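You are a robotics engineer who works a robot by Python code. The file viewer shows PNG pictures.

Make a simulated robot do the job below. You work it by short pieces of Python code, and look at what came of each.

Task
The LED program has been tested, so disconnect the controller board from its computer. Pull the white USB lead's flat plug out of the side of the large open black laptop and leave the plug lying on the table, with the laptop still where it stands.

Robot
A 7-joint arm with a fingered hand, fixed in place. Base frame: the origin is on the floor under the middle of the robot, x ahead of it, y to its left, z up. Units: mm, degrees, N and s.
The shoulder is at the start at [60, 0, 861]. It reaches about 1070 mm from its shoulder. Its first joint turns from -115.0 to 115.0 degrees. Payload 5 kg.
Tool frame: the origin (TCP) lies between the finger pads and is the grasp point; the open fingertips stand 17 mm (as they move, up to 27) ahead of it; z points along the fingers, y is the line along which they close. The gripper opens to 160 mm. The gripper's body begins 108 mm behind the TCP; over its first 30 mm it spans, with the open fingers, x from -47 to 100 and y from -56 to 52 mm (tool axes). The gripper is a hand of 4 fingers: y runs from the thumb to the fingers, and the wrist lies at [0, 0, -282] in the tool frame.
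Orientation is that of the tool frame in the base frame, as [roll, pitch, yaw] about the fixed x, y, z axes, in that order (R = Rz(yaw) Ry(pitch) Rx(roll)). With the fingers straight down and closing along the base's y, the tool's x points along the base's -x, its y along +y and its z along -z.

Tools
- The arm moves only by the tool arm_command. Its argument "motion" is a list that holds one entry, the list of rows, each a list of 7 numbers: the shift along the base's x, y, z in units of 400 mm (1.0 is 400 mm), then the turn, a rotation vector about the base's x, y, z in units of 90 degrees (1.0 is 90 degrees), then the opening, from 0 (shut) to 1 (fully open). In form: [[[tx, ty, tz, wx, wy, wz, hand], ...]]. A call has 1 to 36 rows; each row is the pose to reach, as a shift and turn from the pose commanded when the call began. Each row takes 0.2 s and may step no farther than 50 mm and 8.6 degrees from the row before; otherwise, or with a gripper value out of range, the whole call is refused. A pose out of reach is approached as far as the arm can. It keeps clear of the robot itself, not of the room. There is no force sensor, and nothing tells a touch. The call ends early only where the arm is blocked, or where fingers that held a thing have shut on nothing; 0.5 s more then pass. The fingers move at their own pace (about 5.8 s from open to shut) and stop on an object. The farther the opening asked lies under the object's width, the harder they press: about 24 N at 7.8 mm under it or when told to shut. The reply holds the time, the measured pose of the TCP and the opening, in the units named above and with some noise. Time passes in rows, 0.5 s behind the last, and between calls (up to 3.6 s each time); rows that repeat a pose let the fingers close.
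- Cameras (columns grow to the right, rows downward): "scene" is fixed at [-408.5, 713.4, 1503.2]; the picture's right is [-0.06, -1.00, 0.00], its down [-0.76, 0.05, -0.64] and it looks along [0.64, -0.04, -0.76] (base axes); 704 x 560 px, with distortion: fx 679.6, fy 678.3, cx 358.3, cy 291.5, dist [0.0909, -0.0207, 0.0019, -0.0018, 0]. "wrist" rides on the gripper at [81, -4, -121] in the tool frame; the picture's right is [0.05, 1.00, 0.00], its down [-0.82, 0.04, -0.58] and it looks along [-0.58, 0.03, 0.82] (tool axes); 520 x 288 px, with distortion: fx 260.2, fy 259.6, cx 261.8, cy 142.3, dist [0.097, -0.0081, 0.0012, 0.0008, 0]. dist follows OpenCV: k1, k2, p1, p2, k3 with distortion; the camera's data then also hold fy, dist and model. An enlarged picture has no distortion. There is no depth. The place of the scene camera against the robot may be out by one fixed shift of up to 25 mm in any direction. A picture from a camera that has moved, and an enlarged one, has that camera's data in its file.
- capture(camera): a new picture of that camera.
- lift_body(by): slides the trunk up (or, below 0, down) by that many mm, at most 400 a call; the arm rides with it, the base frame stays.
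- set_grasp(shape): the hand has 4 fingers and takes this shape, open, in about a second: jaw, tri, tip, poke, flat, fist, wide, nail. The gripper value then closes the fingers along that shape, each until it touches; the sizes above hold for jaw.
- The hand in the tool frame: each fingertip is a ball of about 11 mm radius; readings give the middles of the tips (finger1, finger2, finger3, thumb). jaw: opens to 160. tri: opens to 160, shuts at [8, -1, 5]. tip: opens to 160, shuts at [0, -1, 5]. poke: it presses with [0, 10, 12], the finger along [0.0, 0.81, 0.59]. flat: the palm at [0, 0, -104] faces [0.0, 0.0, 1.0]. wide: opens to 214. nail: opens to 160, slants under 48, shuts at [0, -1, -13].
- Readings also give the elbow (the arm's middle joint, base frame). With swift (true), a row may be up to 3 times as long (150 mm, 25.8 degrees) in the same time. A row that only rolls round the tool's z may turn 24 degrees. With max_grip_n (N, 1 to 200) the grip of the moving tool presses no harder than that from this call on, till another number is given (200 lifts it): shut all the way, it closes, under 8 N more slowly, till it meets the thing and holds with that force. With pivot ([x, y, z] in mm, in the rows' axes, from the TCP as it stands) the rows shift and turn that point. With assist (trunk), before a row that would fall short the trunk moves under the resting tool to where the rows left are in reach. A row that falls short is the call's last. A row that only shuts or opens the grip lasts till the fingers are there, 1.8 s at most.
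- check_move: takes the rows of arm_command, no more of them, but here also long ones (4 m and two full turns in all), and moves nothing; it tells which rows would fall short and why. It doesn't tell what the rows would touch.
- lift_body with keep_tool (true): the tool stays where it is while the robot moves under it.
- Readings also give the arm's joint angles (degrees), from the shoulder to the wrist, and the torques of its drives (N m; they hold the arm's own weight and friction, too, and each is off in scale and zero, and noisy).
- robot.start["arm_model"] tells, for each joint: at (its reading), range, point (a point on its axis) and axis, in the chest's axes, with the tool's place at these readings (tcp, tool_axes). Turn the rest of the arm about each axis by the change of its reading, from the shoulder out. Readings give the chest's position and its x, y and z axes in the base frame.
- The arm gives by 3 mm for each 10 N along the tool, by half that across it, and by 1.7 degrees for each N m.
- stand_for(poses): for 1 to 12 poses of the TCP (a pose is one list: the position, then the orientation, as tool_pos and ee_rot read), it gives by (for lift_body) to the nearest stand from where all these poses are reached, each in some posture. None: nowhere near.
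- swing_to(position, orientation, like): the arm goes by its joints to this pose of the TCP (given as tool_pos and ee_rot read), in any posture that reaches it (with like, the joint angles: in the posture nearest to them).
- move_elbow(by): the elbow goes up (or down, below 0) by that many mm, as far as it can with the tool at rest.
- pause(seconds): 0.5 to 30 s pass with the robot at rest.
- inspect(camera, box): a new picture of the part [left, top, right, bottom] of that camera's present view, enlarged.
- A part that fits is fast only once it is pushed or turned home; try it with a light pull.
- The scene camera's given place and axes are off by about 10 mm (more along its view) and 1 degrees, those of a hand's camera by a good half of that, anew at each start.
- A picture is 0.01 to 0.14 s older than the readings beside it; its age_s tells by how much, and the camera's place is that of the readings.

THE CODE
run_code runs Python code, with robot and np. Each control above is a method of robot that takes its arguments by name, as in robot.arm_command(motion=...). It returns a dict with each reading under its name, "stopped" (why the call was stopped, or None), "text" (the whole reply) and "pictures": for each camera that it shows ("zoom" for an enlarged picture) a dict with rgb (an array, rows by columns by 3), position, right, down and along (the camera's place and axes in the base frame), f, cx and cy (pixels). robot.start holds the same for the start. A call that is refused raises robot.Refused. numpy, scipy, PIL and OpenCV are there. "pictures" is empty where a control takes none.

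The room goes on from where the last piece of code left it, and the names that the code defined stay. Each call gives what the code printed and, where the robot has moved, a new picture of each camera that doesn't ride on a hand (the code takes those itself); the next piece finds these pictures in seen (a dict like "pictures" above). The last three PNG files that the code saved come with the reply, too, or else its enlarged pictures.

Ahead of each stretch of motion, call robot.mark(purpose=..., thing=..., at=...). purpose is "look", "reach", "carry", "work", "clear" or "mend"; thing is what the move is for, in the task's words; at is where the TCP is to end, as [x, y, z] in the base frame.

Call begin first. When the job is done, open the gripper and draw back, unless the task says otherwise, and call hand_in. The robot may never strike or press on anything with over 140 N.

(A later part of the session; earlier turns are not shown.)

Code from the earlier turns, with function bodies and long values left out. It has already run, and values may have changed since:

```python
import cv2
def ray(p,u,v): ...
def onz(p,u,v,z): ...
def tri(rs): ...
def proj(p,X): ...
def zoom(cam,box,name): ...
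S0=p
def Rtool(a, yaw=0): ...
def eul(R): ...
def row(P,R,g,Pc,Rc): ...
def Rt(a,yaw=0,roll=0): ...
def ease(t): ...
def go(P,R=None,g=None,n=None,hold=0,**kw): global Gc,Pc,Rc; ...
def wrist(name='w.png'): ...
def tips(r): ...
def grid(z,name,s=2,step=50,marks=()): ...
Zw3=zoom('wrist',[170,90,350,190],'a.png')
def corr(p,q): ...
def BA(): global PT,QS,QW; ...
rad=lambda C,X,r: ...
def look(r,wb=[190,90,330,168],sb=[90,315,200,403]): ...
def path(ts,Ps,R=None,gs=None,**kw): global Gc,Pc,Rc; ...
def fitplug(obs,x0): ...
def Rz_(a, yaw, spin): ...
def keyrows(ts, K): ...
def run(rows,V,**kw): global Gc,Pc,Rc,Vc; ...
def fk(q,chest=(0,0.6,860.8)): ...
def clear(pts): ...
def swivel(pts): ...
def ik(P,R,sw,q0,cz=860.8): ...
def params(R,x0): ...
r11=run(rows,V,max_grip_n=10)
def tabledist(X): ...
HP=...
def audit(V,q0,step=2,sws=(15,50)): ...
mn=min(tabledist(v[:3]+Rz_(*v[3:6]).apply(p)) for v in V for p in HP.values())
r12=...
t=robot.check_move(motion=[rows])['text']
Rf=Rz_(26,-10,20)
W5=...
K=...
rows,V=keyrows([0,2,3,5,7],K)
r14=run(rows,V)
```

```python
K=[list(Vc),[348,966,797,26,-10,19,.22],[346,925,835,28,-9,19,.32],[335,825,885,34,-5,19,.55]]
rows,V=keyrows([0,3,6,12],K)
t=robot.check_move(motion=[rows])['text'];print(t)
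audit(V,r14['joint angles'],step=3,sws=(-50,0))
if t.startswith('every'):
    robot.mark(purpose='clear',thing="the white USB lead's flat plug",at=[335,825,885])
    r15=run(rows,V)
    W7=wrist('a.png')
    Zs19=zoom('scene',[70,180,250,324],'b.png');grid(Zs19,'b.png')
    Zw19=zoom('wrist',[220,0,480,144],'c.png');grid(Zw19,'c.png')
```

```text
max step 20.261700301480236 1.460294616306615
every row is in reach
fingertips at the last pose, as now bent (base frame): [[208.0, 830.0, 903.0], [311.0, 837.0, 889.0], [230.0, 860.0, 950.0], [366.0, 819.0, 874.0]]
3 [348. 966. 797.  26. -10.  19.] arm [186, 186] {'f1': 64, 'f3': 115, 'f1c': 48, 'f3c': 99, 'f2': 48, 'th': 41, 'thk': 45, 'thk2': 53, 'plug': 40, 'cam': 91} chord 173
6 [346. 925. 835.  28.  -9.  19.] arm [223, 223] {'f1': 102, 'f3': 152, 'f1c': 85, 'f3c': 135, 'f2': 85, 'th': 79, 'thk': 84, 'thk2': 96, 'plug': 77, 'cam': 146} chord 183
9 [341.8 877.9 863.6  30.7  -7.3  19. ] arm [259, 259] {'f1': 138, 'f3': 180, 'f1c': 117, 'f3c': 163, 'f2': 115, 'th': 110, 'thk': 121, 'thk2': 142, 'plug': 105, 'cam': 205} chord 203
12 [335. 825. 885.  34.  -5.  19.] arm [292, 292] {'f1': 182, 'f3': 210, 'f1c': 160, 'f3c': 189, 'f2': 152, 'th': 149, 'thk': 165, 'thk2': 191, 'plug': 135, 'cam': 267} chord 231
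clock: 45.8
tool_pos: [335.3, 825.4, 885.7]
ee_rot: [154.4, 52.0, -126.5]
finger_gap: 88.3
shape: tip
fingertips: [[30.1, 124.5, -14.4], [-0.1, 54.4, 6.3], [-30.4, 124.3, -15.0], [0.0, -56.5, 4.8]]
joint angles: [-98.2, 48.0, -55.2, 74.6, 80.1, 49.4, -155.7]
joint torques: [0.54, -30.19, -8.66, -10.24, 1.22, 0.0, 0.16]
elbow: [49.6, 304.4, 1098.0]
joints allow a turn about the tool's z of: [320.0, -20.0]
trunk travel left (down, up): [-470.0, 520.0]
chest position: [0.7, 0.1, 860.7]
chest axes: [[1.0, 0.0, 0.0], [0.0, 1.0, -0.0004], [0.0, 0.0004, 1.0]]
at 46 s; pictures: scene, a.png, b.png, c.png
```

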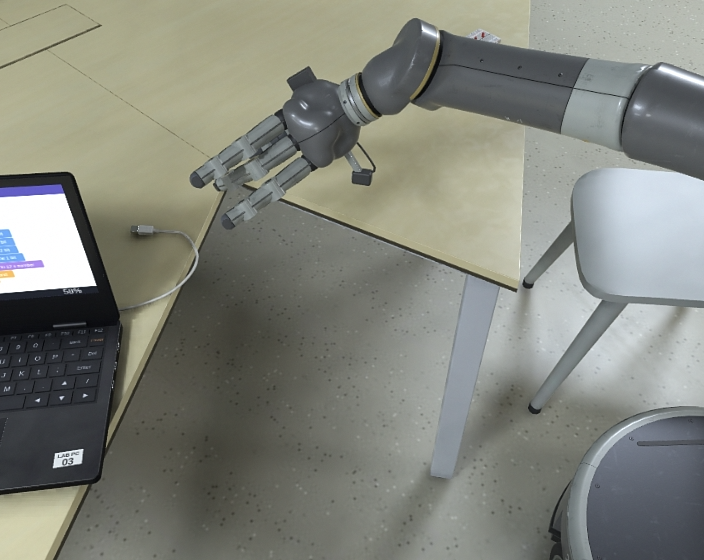

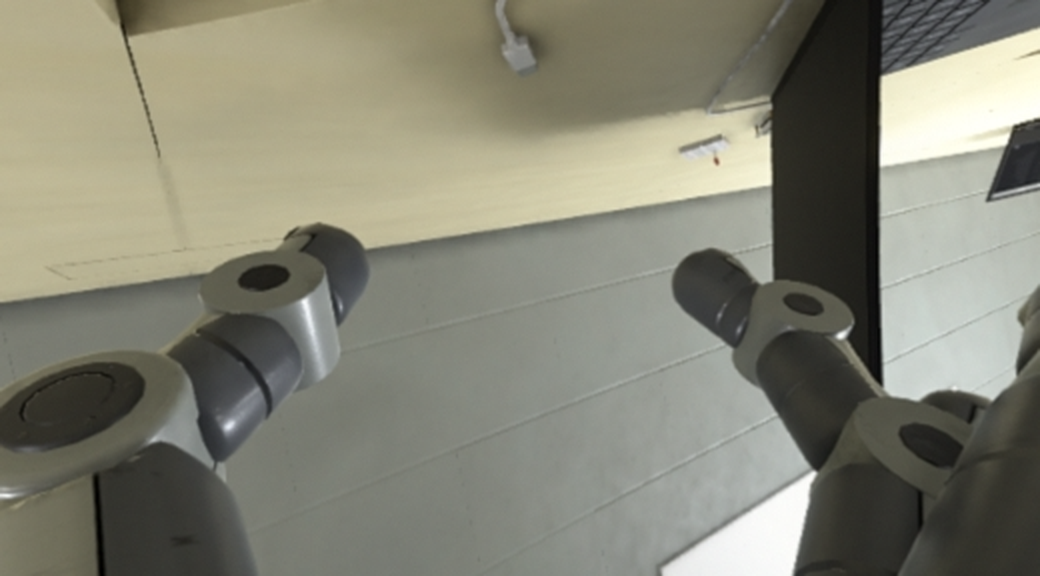

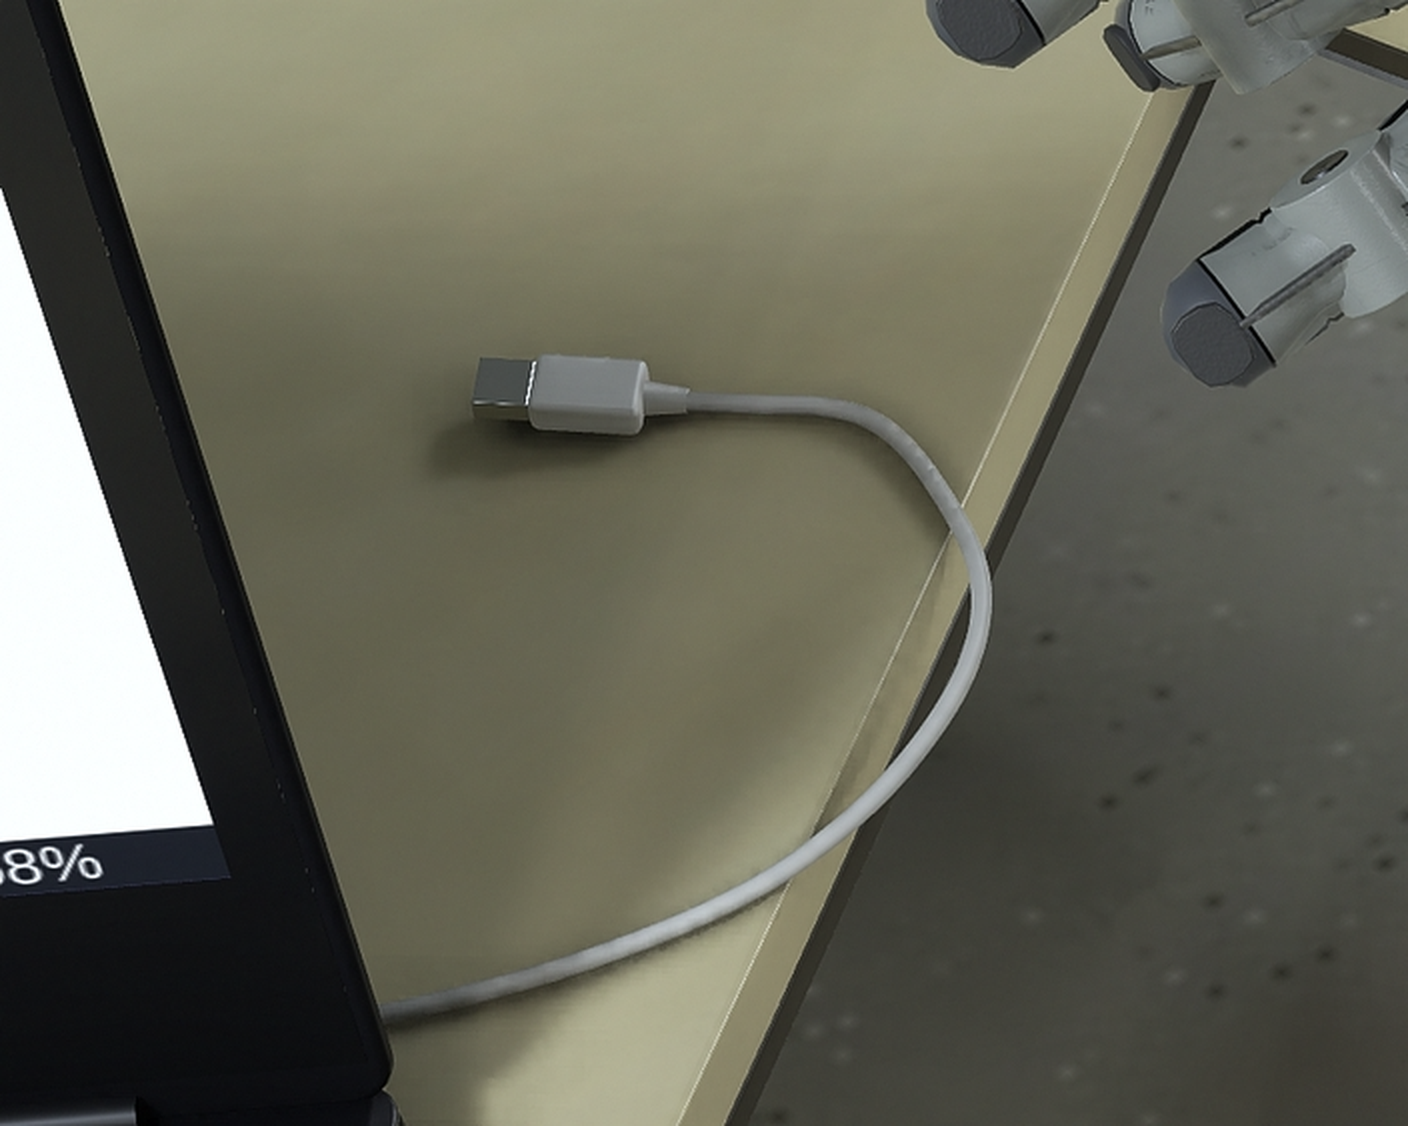

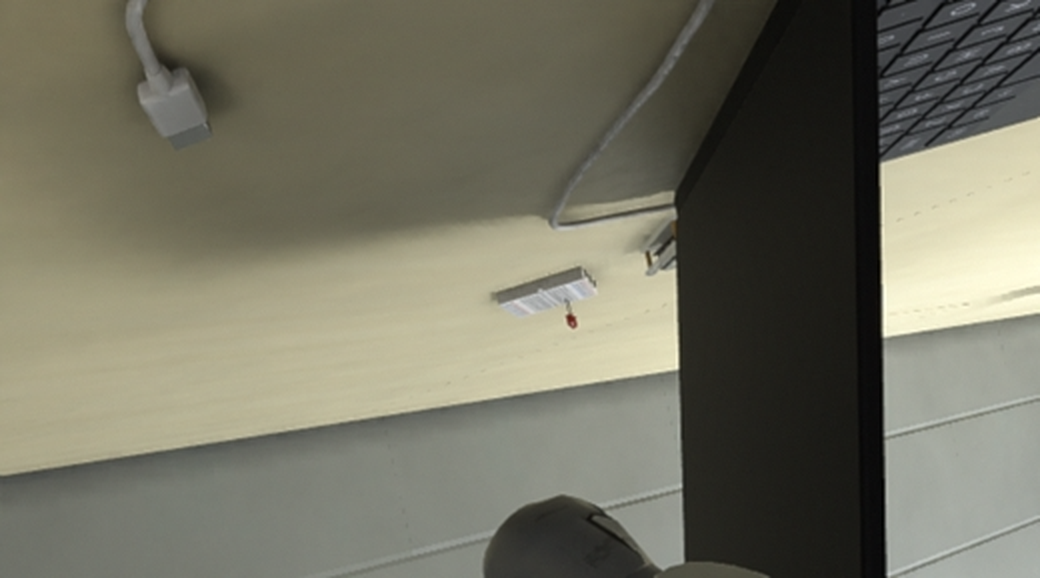

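```python
Zs20=zoom('scene',[70,180,250,324],'x.png')
def shift(a,b,box):
    l,t,r,bt=box;g=lambda z:cv2.cvtColor(z['rgb'],cv2.COLOR_RGB2GRAY)[t:bt,l:r].astype(np.float32)
    return np.round(cv2.phaseCorrelate(g(a),g(b))[0],2).tolist()
print('plug drift px',shift(Zs19,Zs20,(210,150,370,250)))
S=robot.capture(camera='scene')['pictures']['scene']
print('laptop px',shift(S0,S,(0,320,112,490)),'screen',shift(S0,S,(0,165,100,300)),'table corner',shift(S0,S,(440,240,530,310)))
X=tri([ray(corr(Zs19,QS),587/2,385/2),ray(corr(Zw19,QW),174/2,108/2)]);print('plug top',X,'inside edge',(X[0][1]-(982-.233*X[0][0]))/1.027)
print('board post before',onz(corr(Zw3,QW),367/2,122/2,768),'now',onz(corr(Zw19,QW),651/2,273/2,768))
print(tri([ray(corr(Zw3,QW),367/2,122/2),ray(corr(Zw19,QW),651/2,273/2),ray(corr(W5,QW),877/2,128/2)]))
grid(S,'a.png')
Zq=zoom('wrist',[340,35,420,79],'b.png');grid(Zq,'b.png')
Zr=zoom('scene',[70,270,230,410],'c.png')
```

```text
plug drift px [-0.03, 0.01]
laptop px [-0.0, -0.01] screen [0.03, 0.32] table corner [-0.02, -0.04]
plug top (array([348.7, 984.4, 756.8]), [0.9, 0.9]) inside edge 81.40592860166636
board post before [ 141.6 1422.   768. ] now [ 150.1 1400.3  768. ]
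(array([ 142.5, 1435.7,  764.5]), [2.5, 2.2, 0.3])
at 46 s; pictures: a.png, b.png, c.png
```

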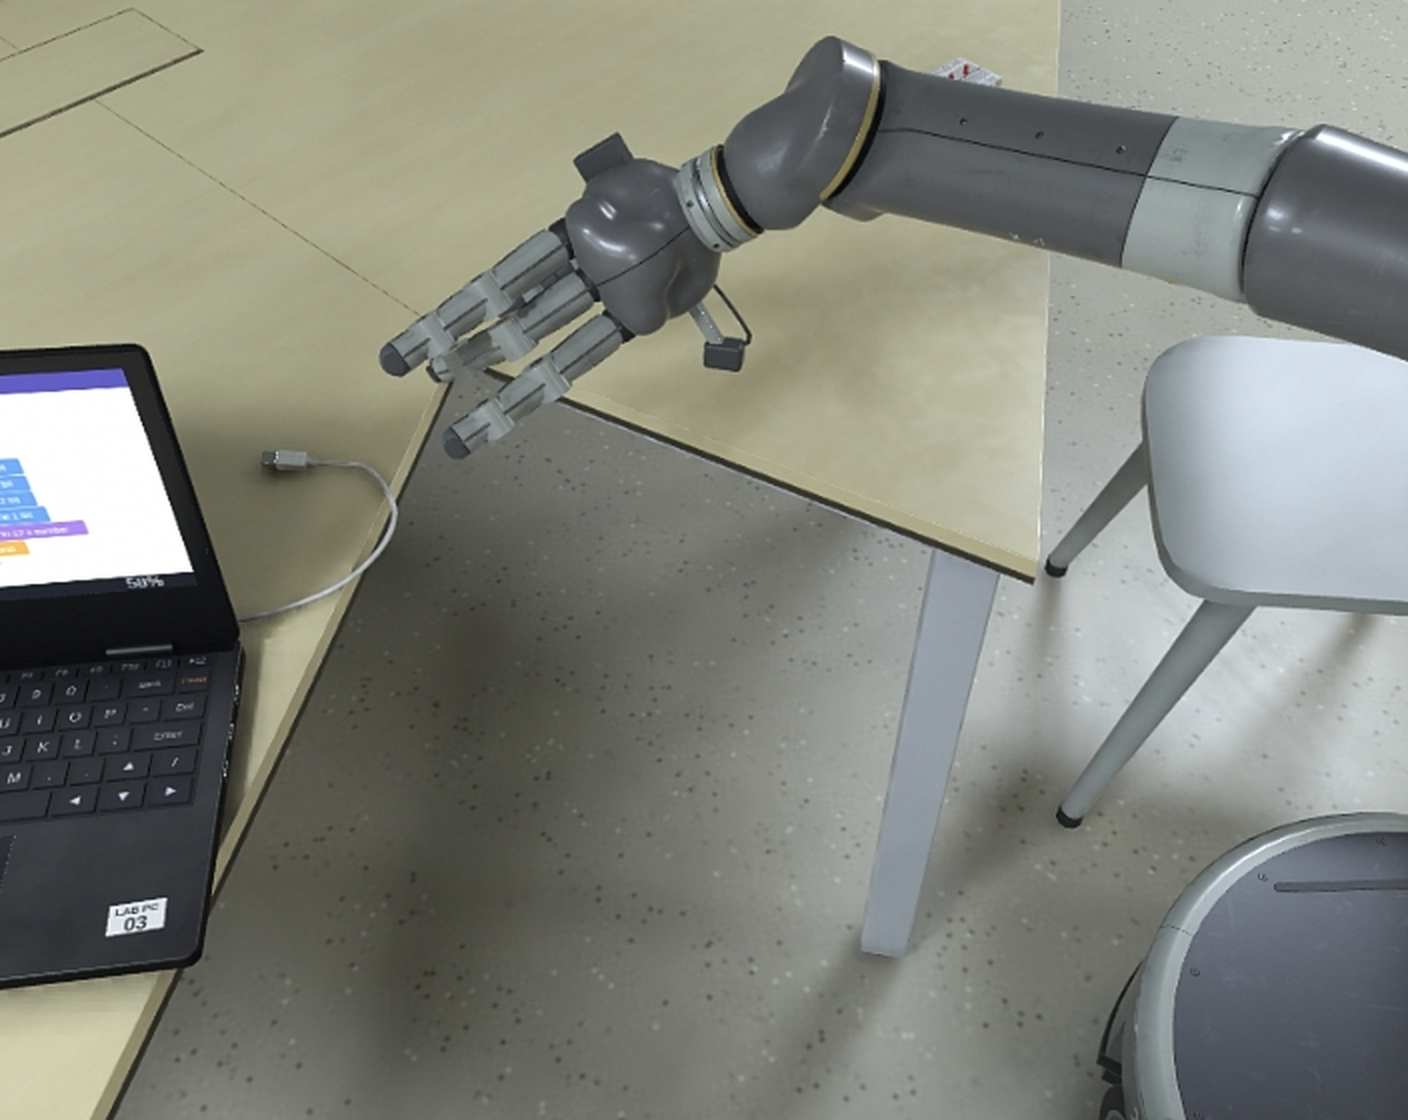

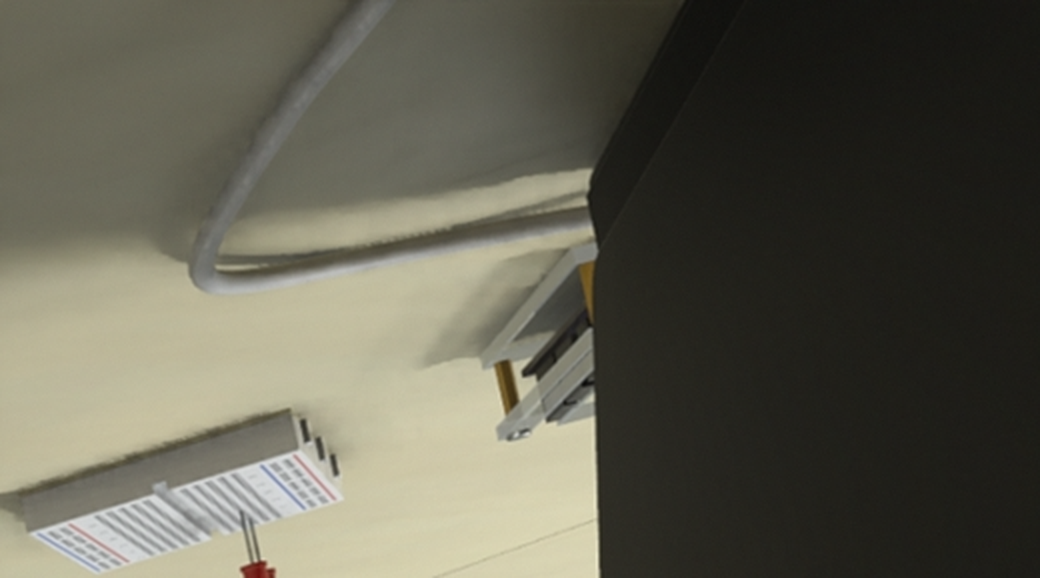

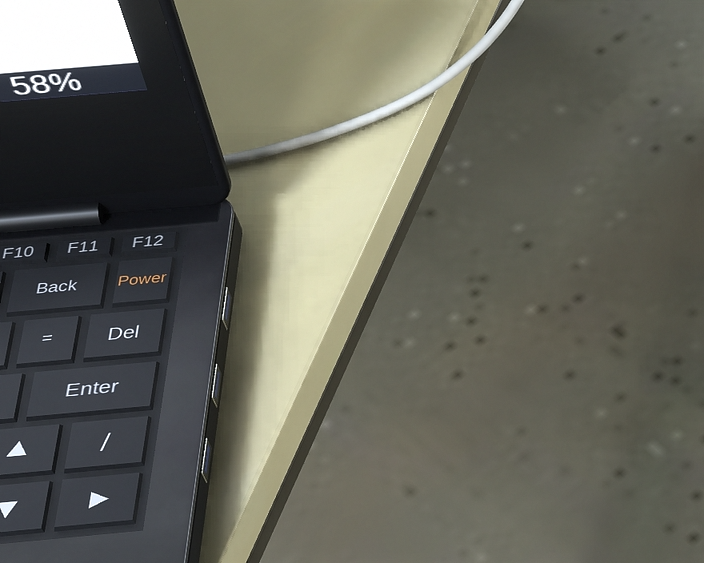

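Request:
hand_in()

```text
Handed in.
```

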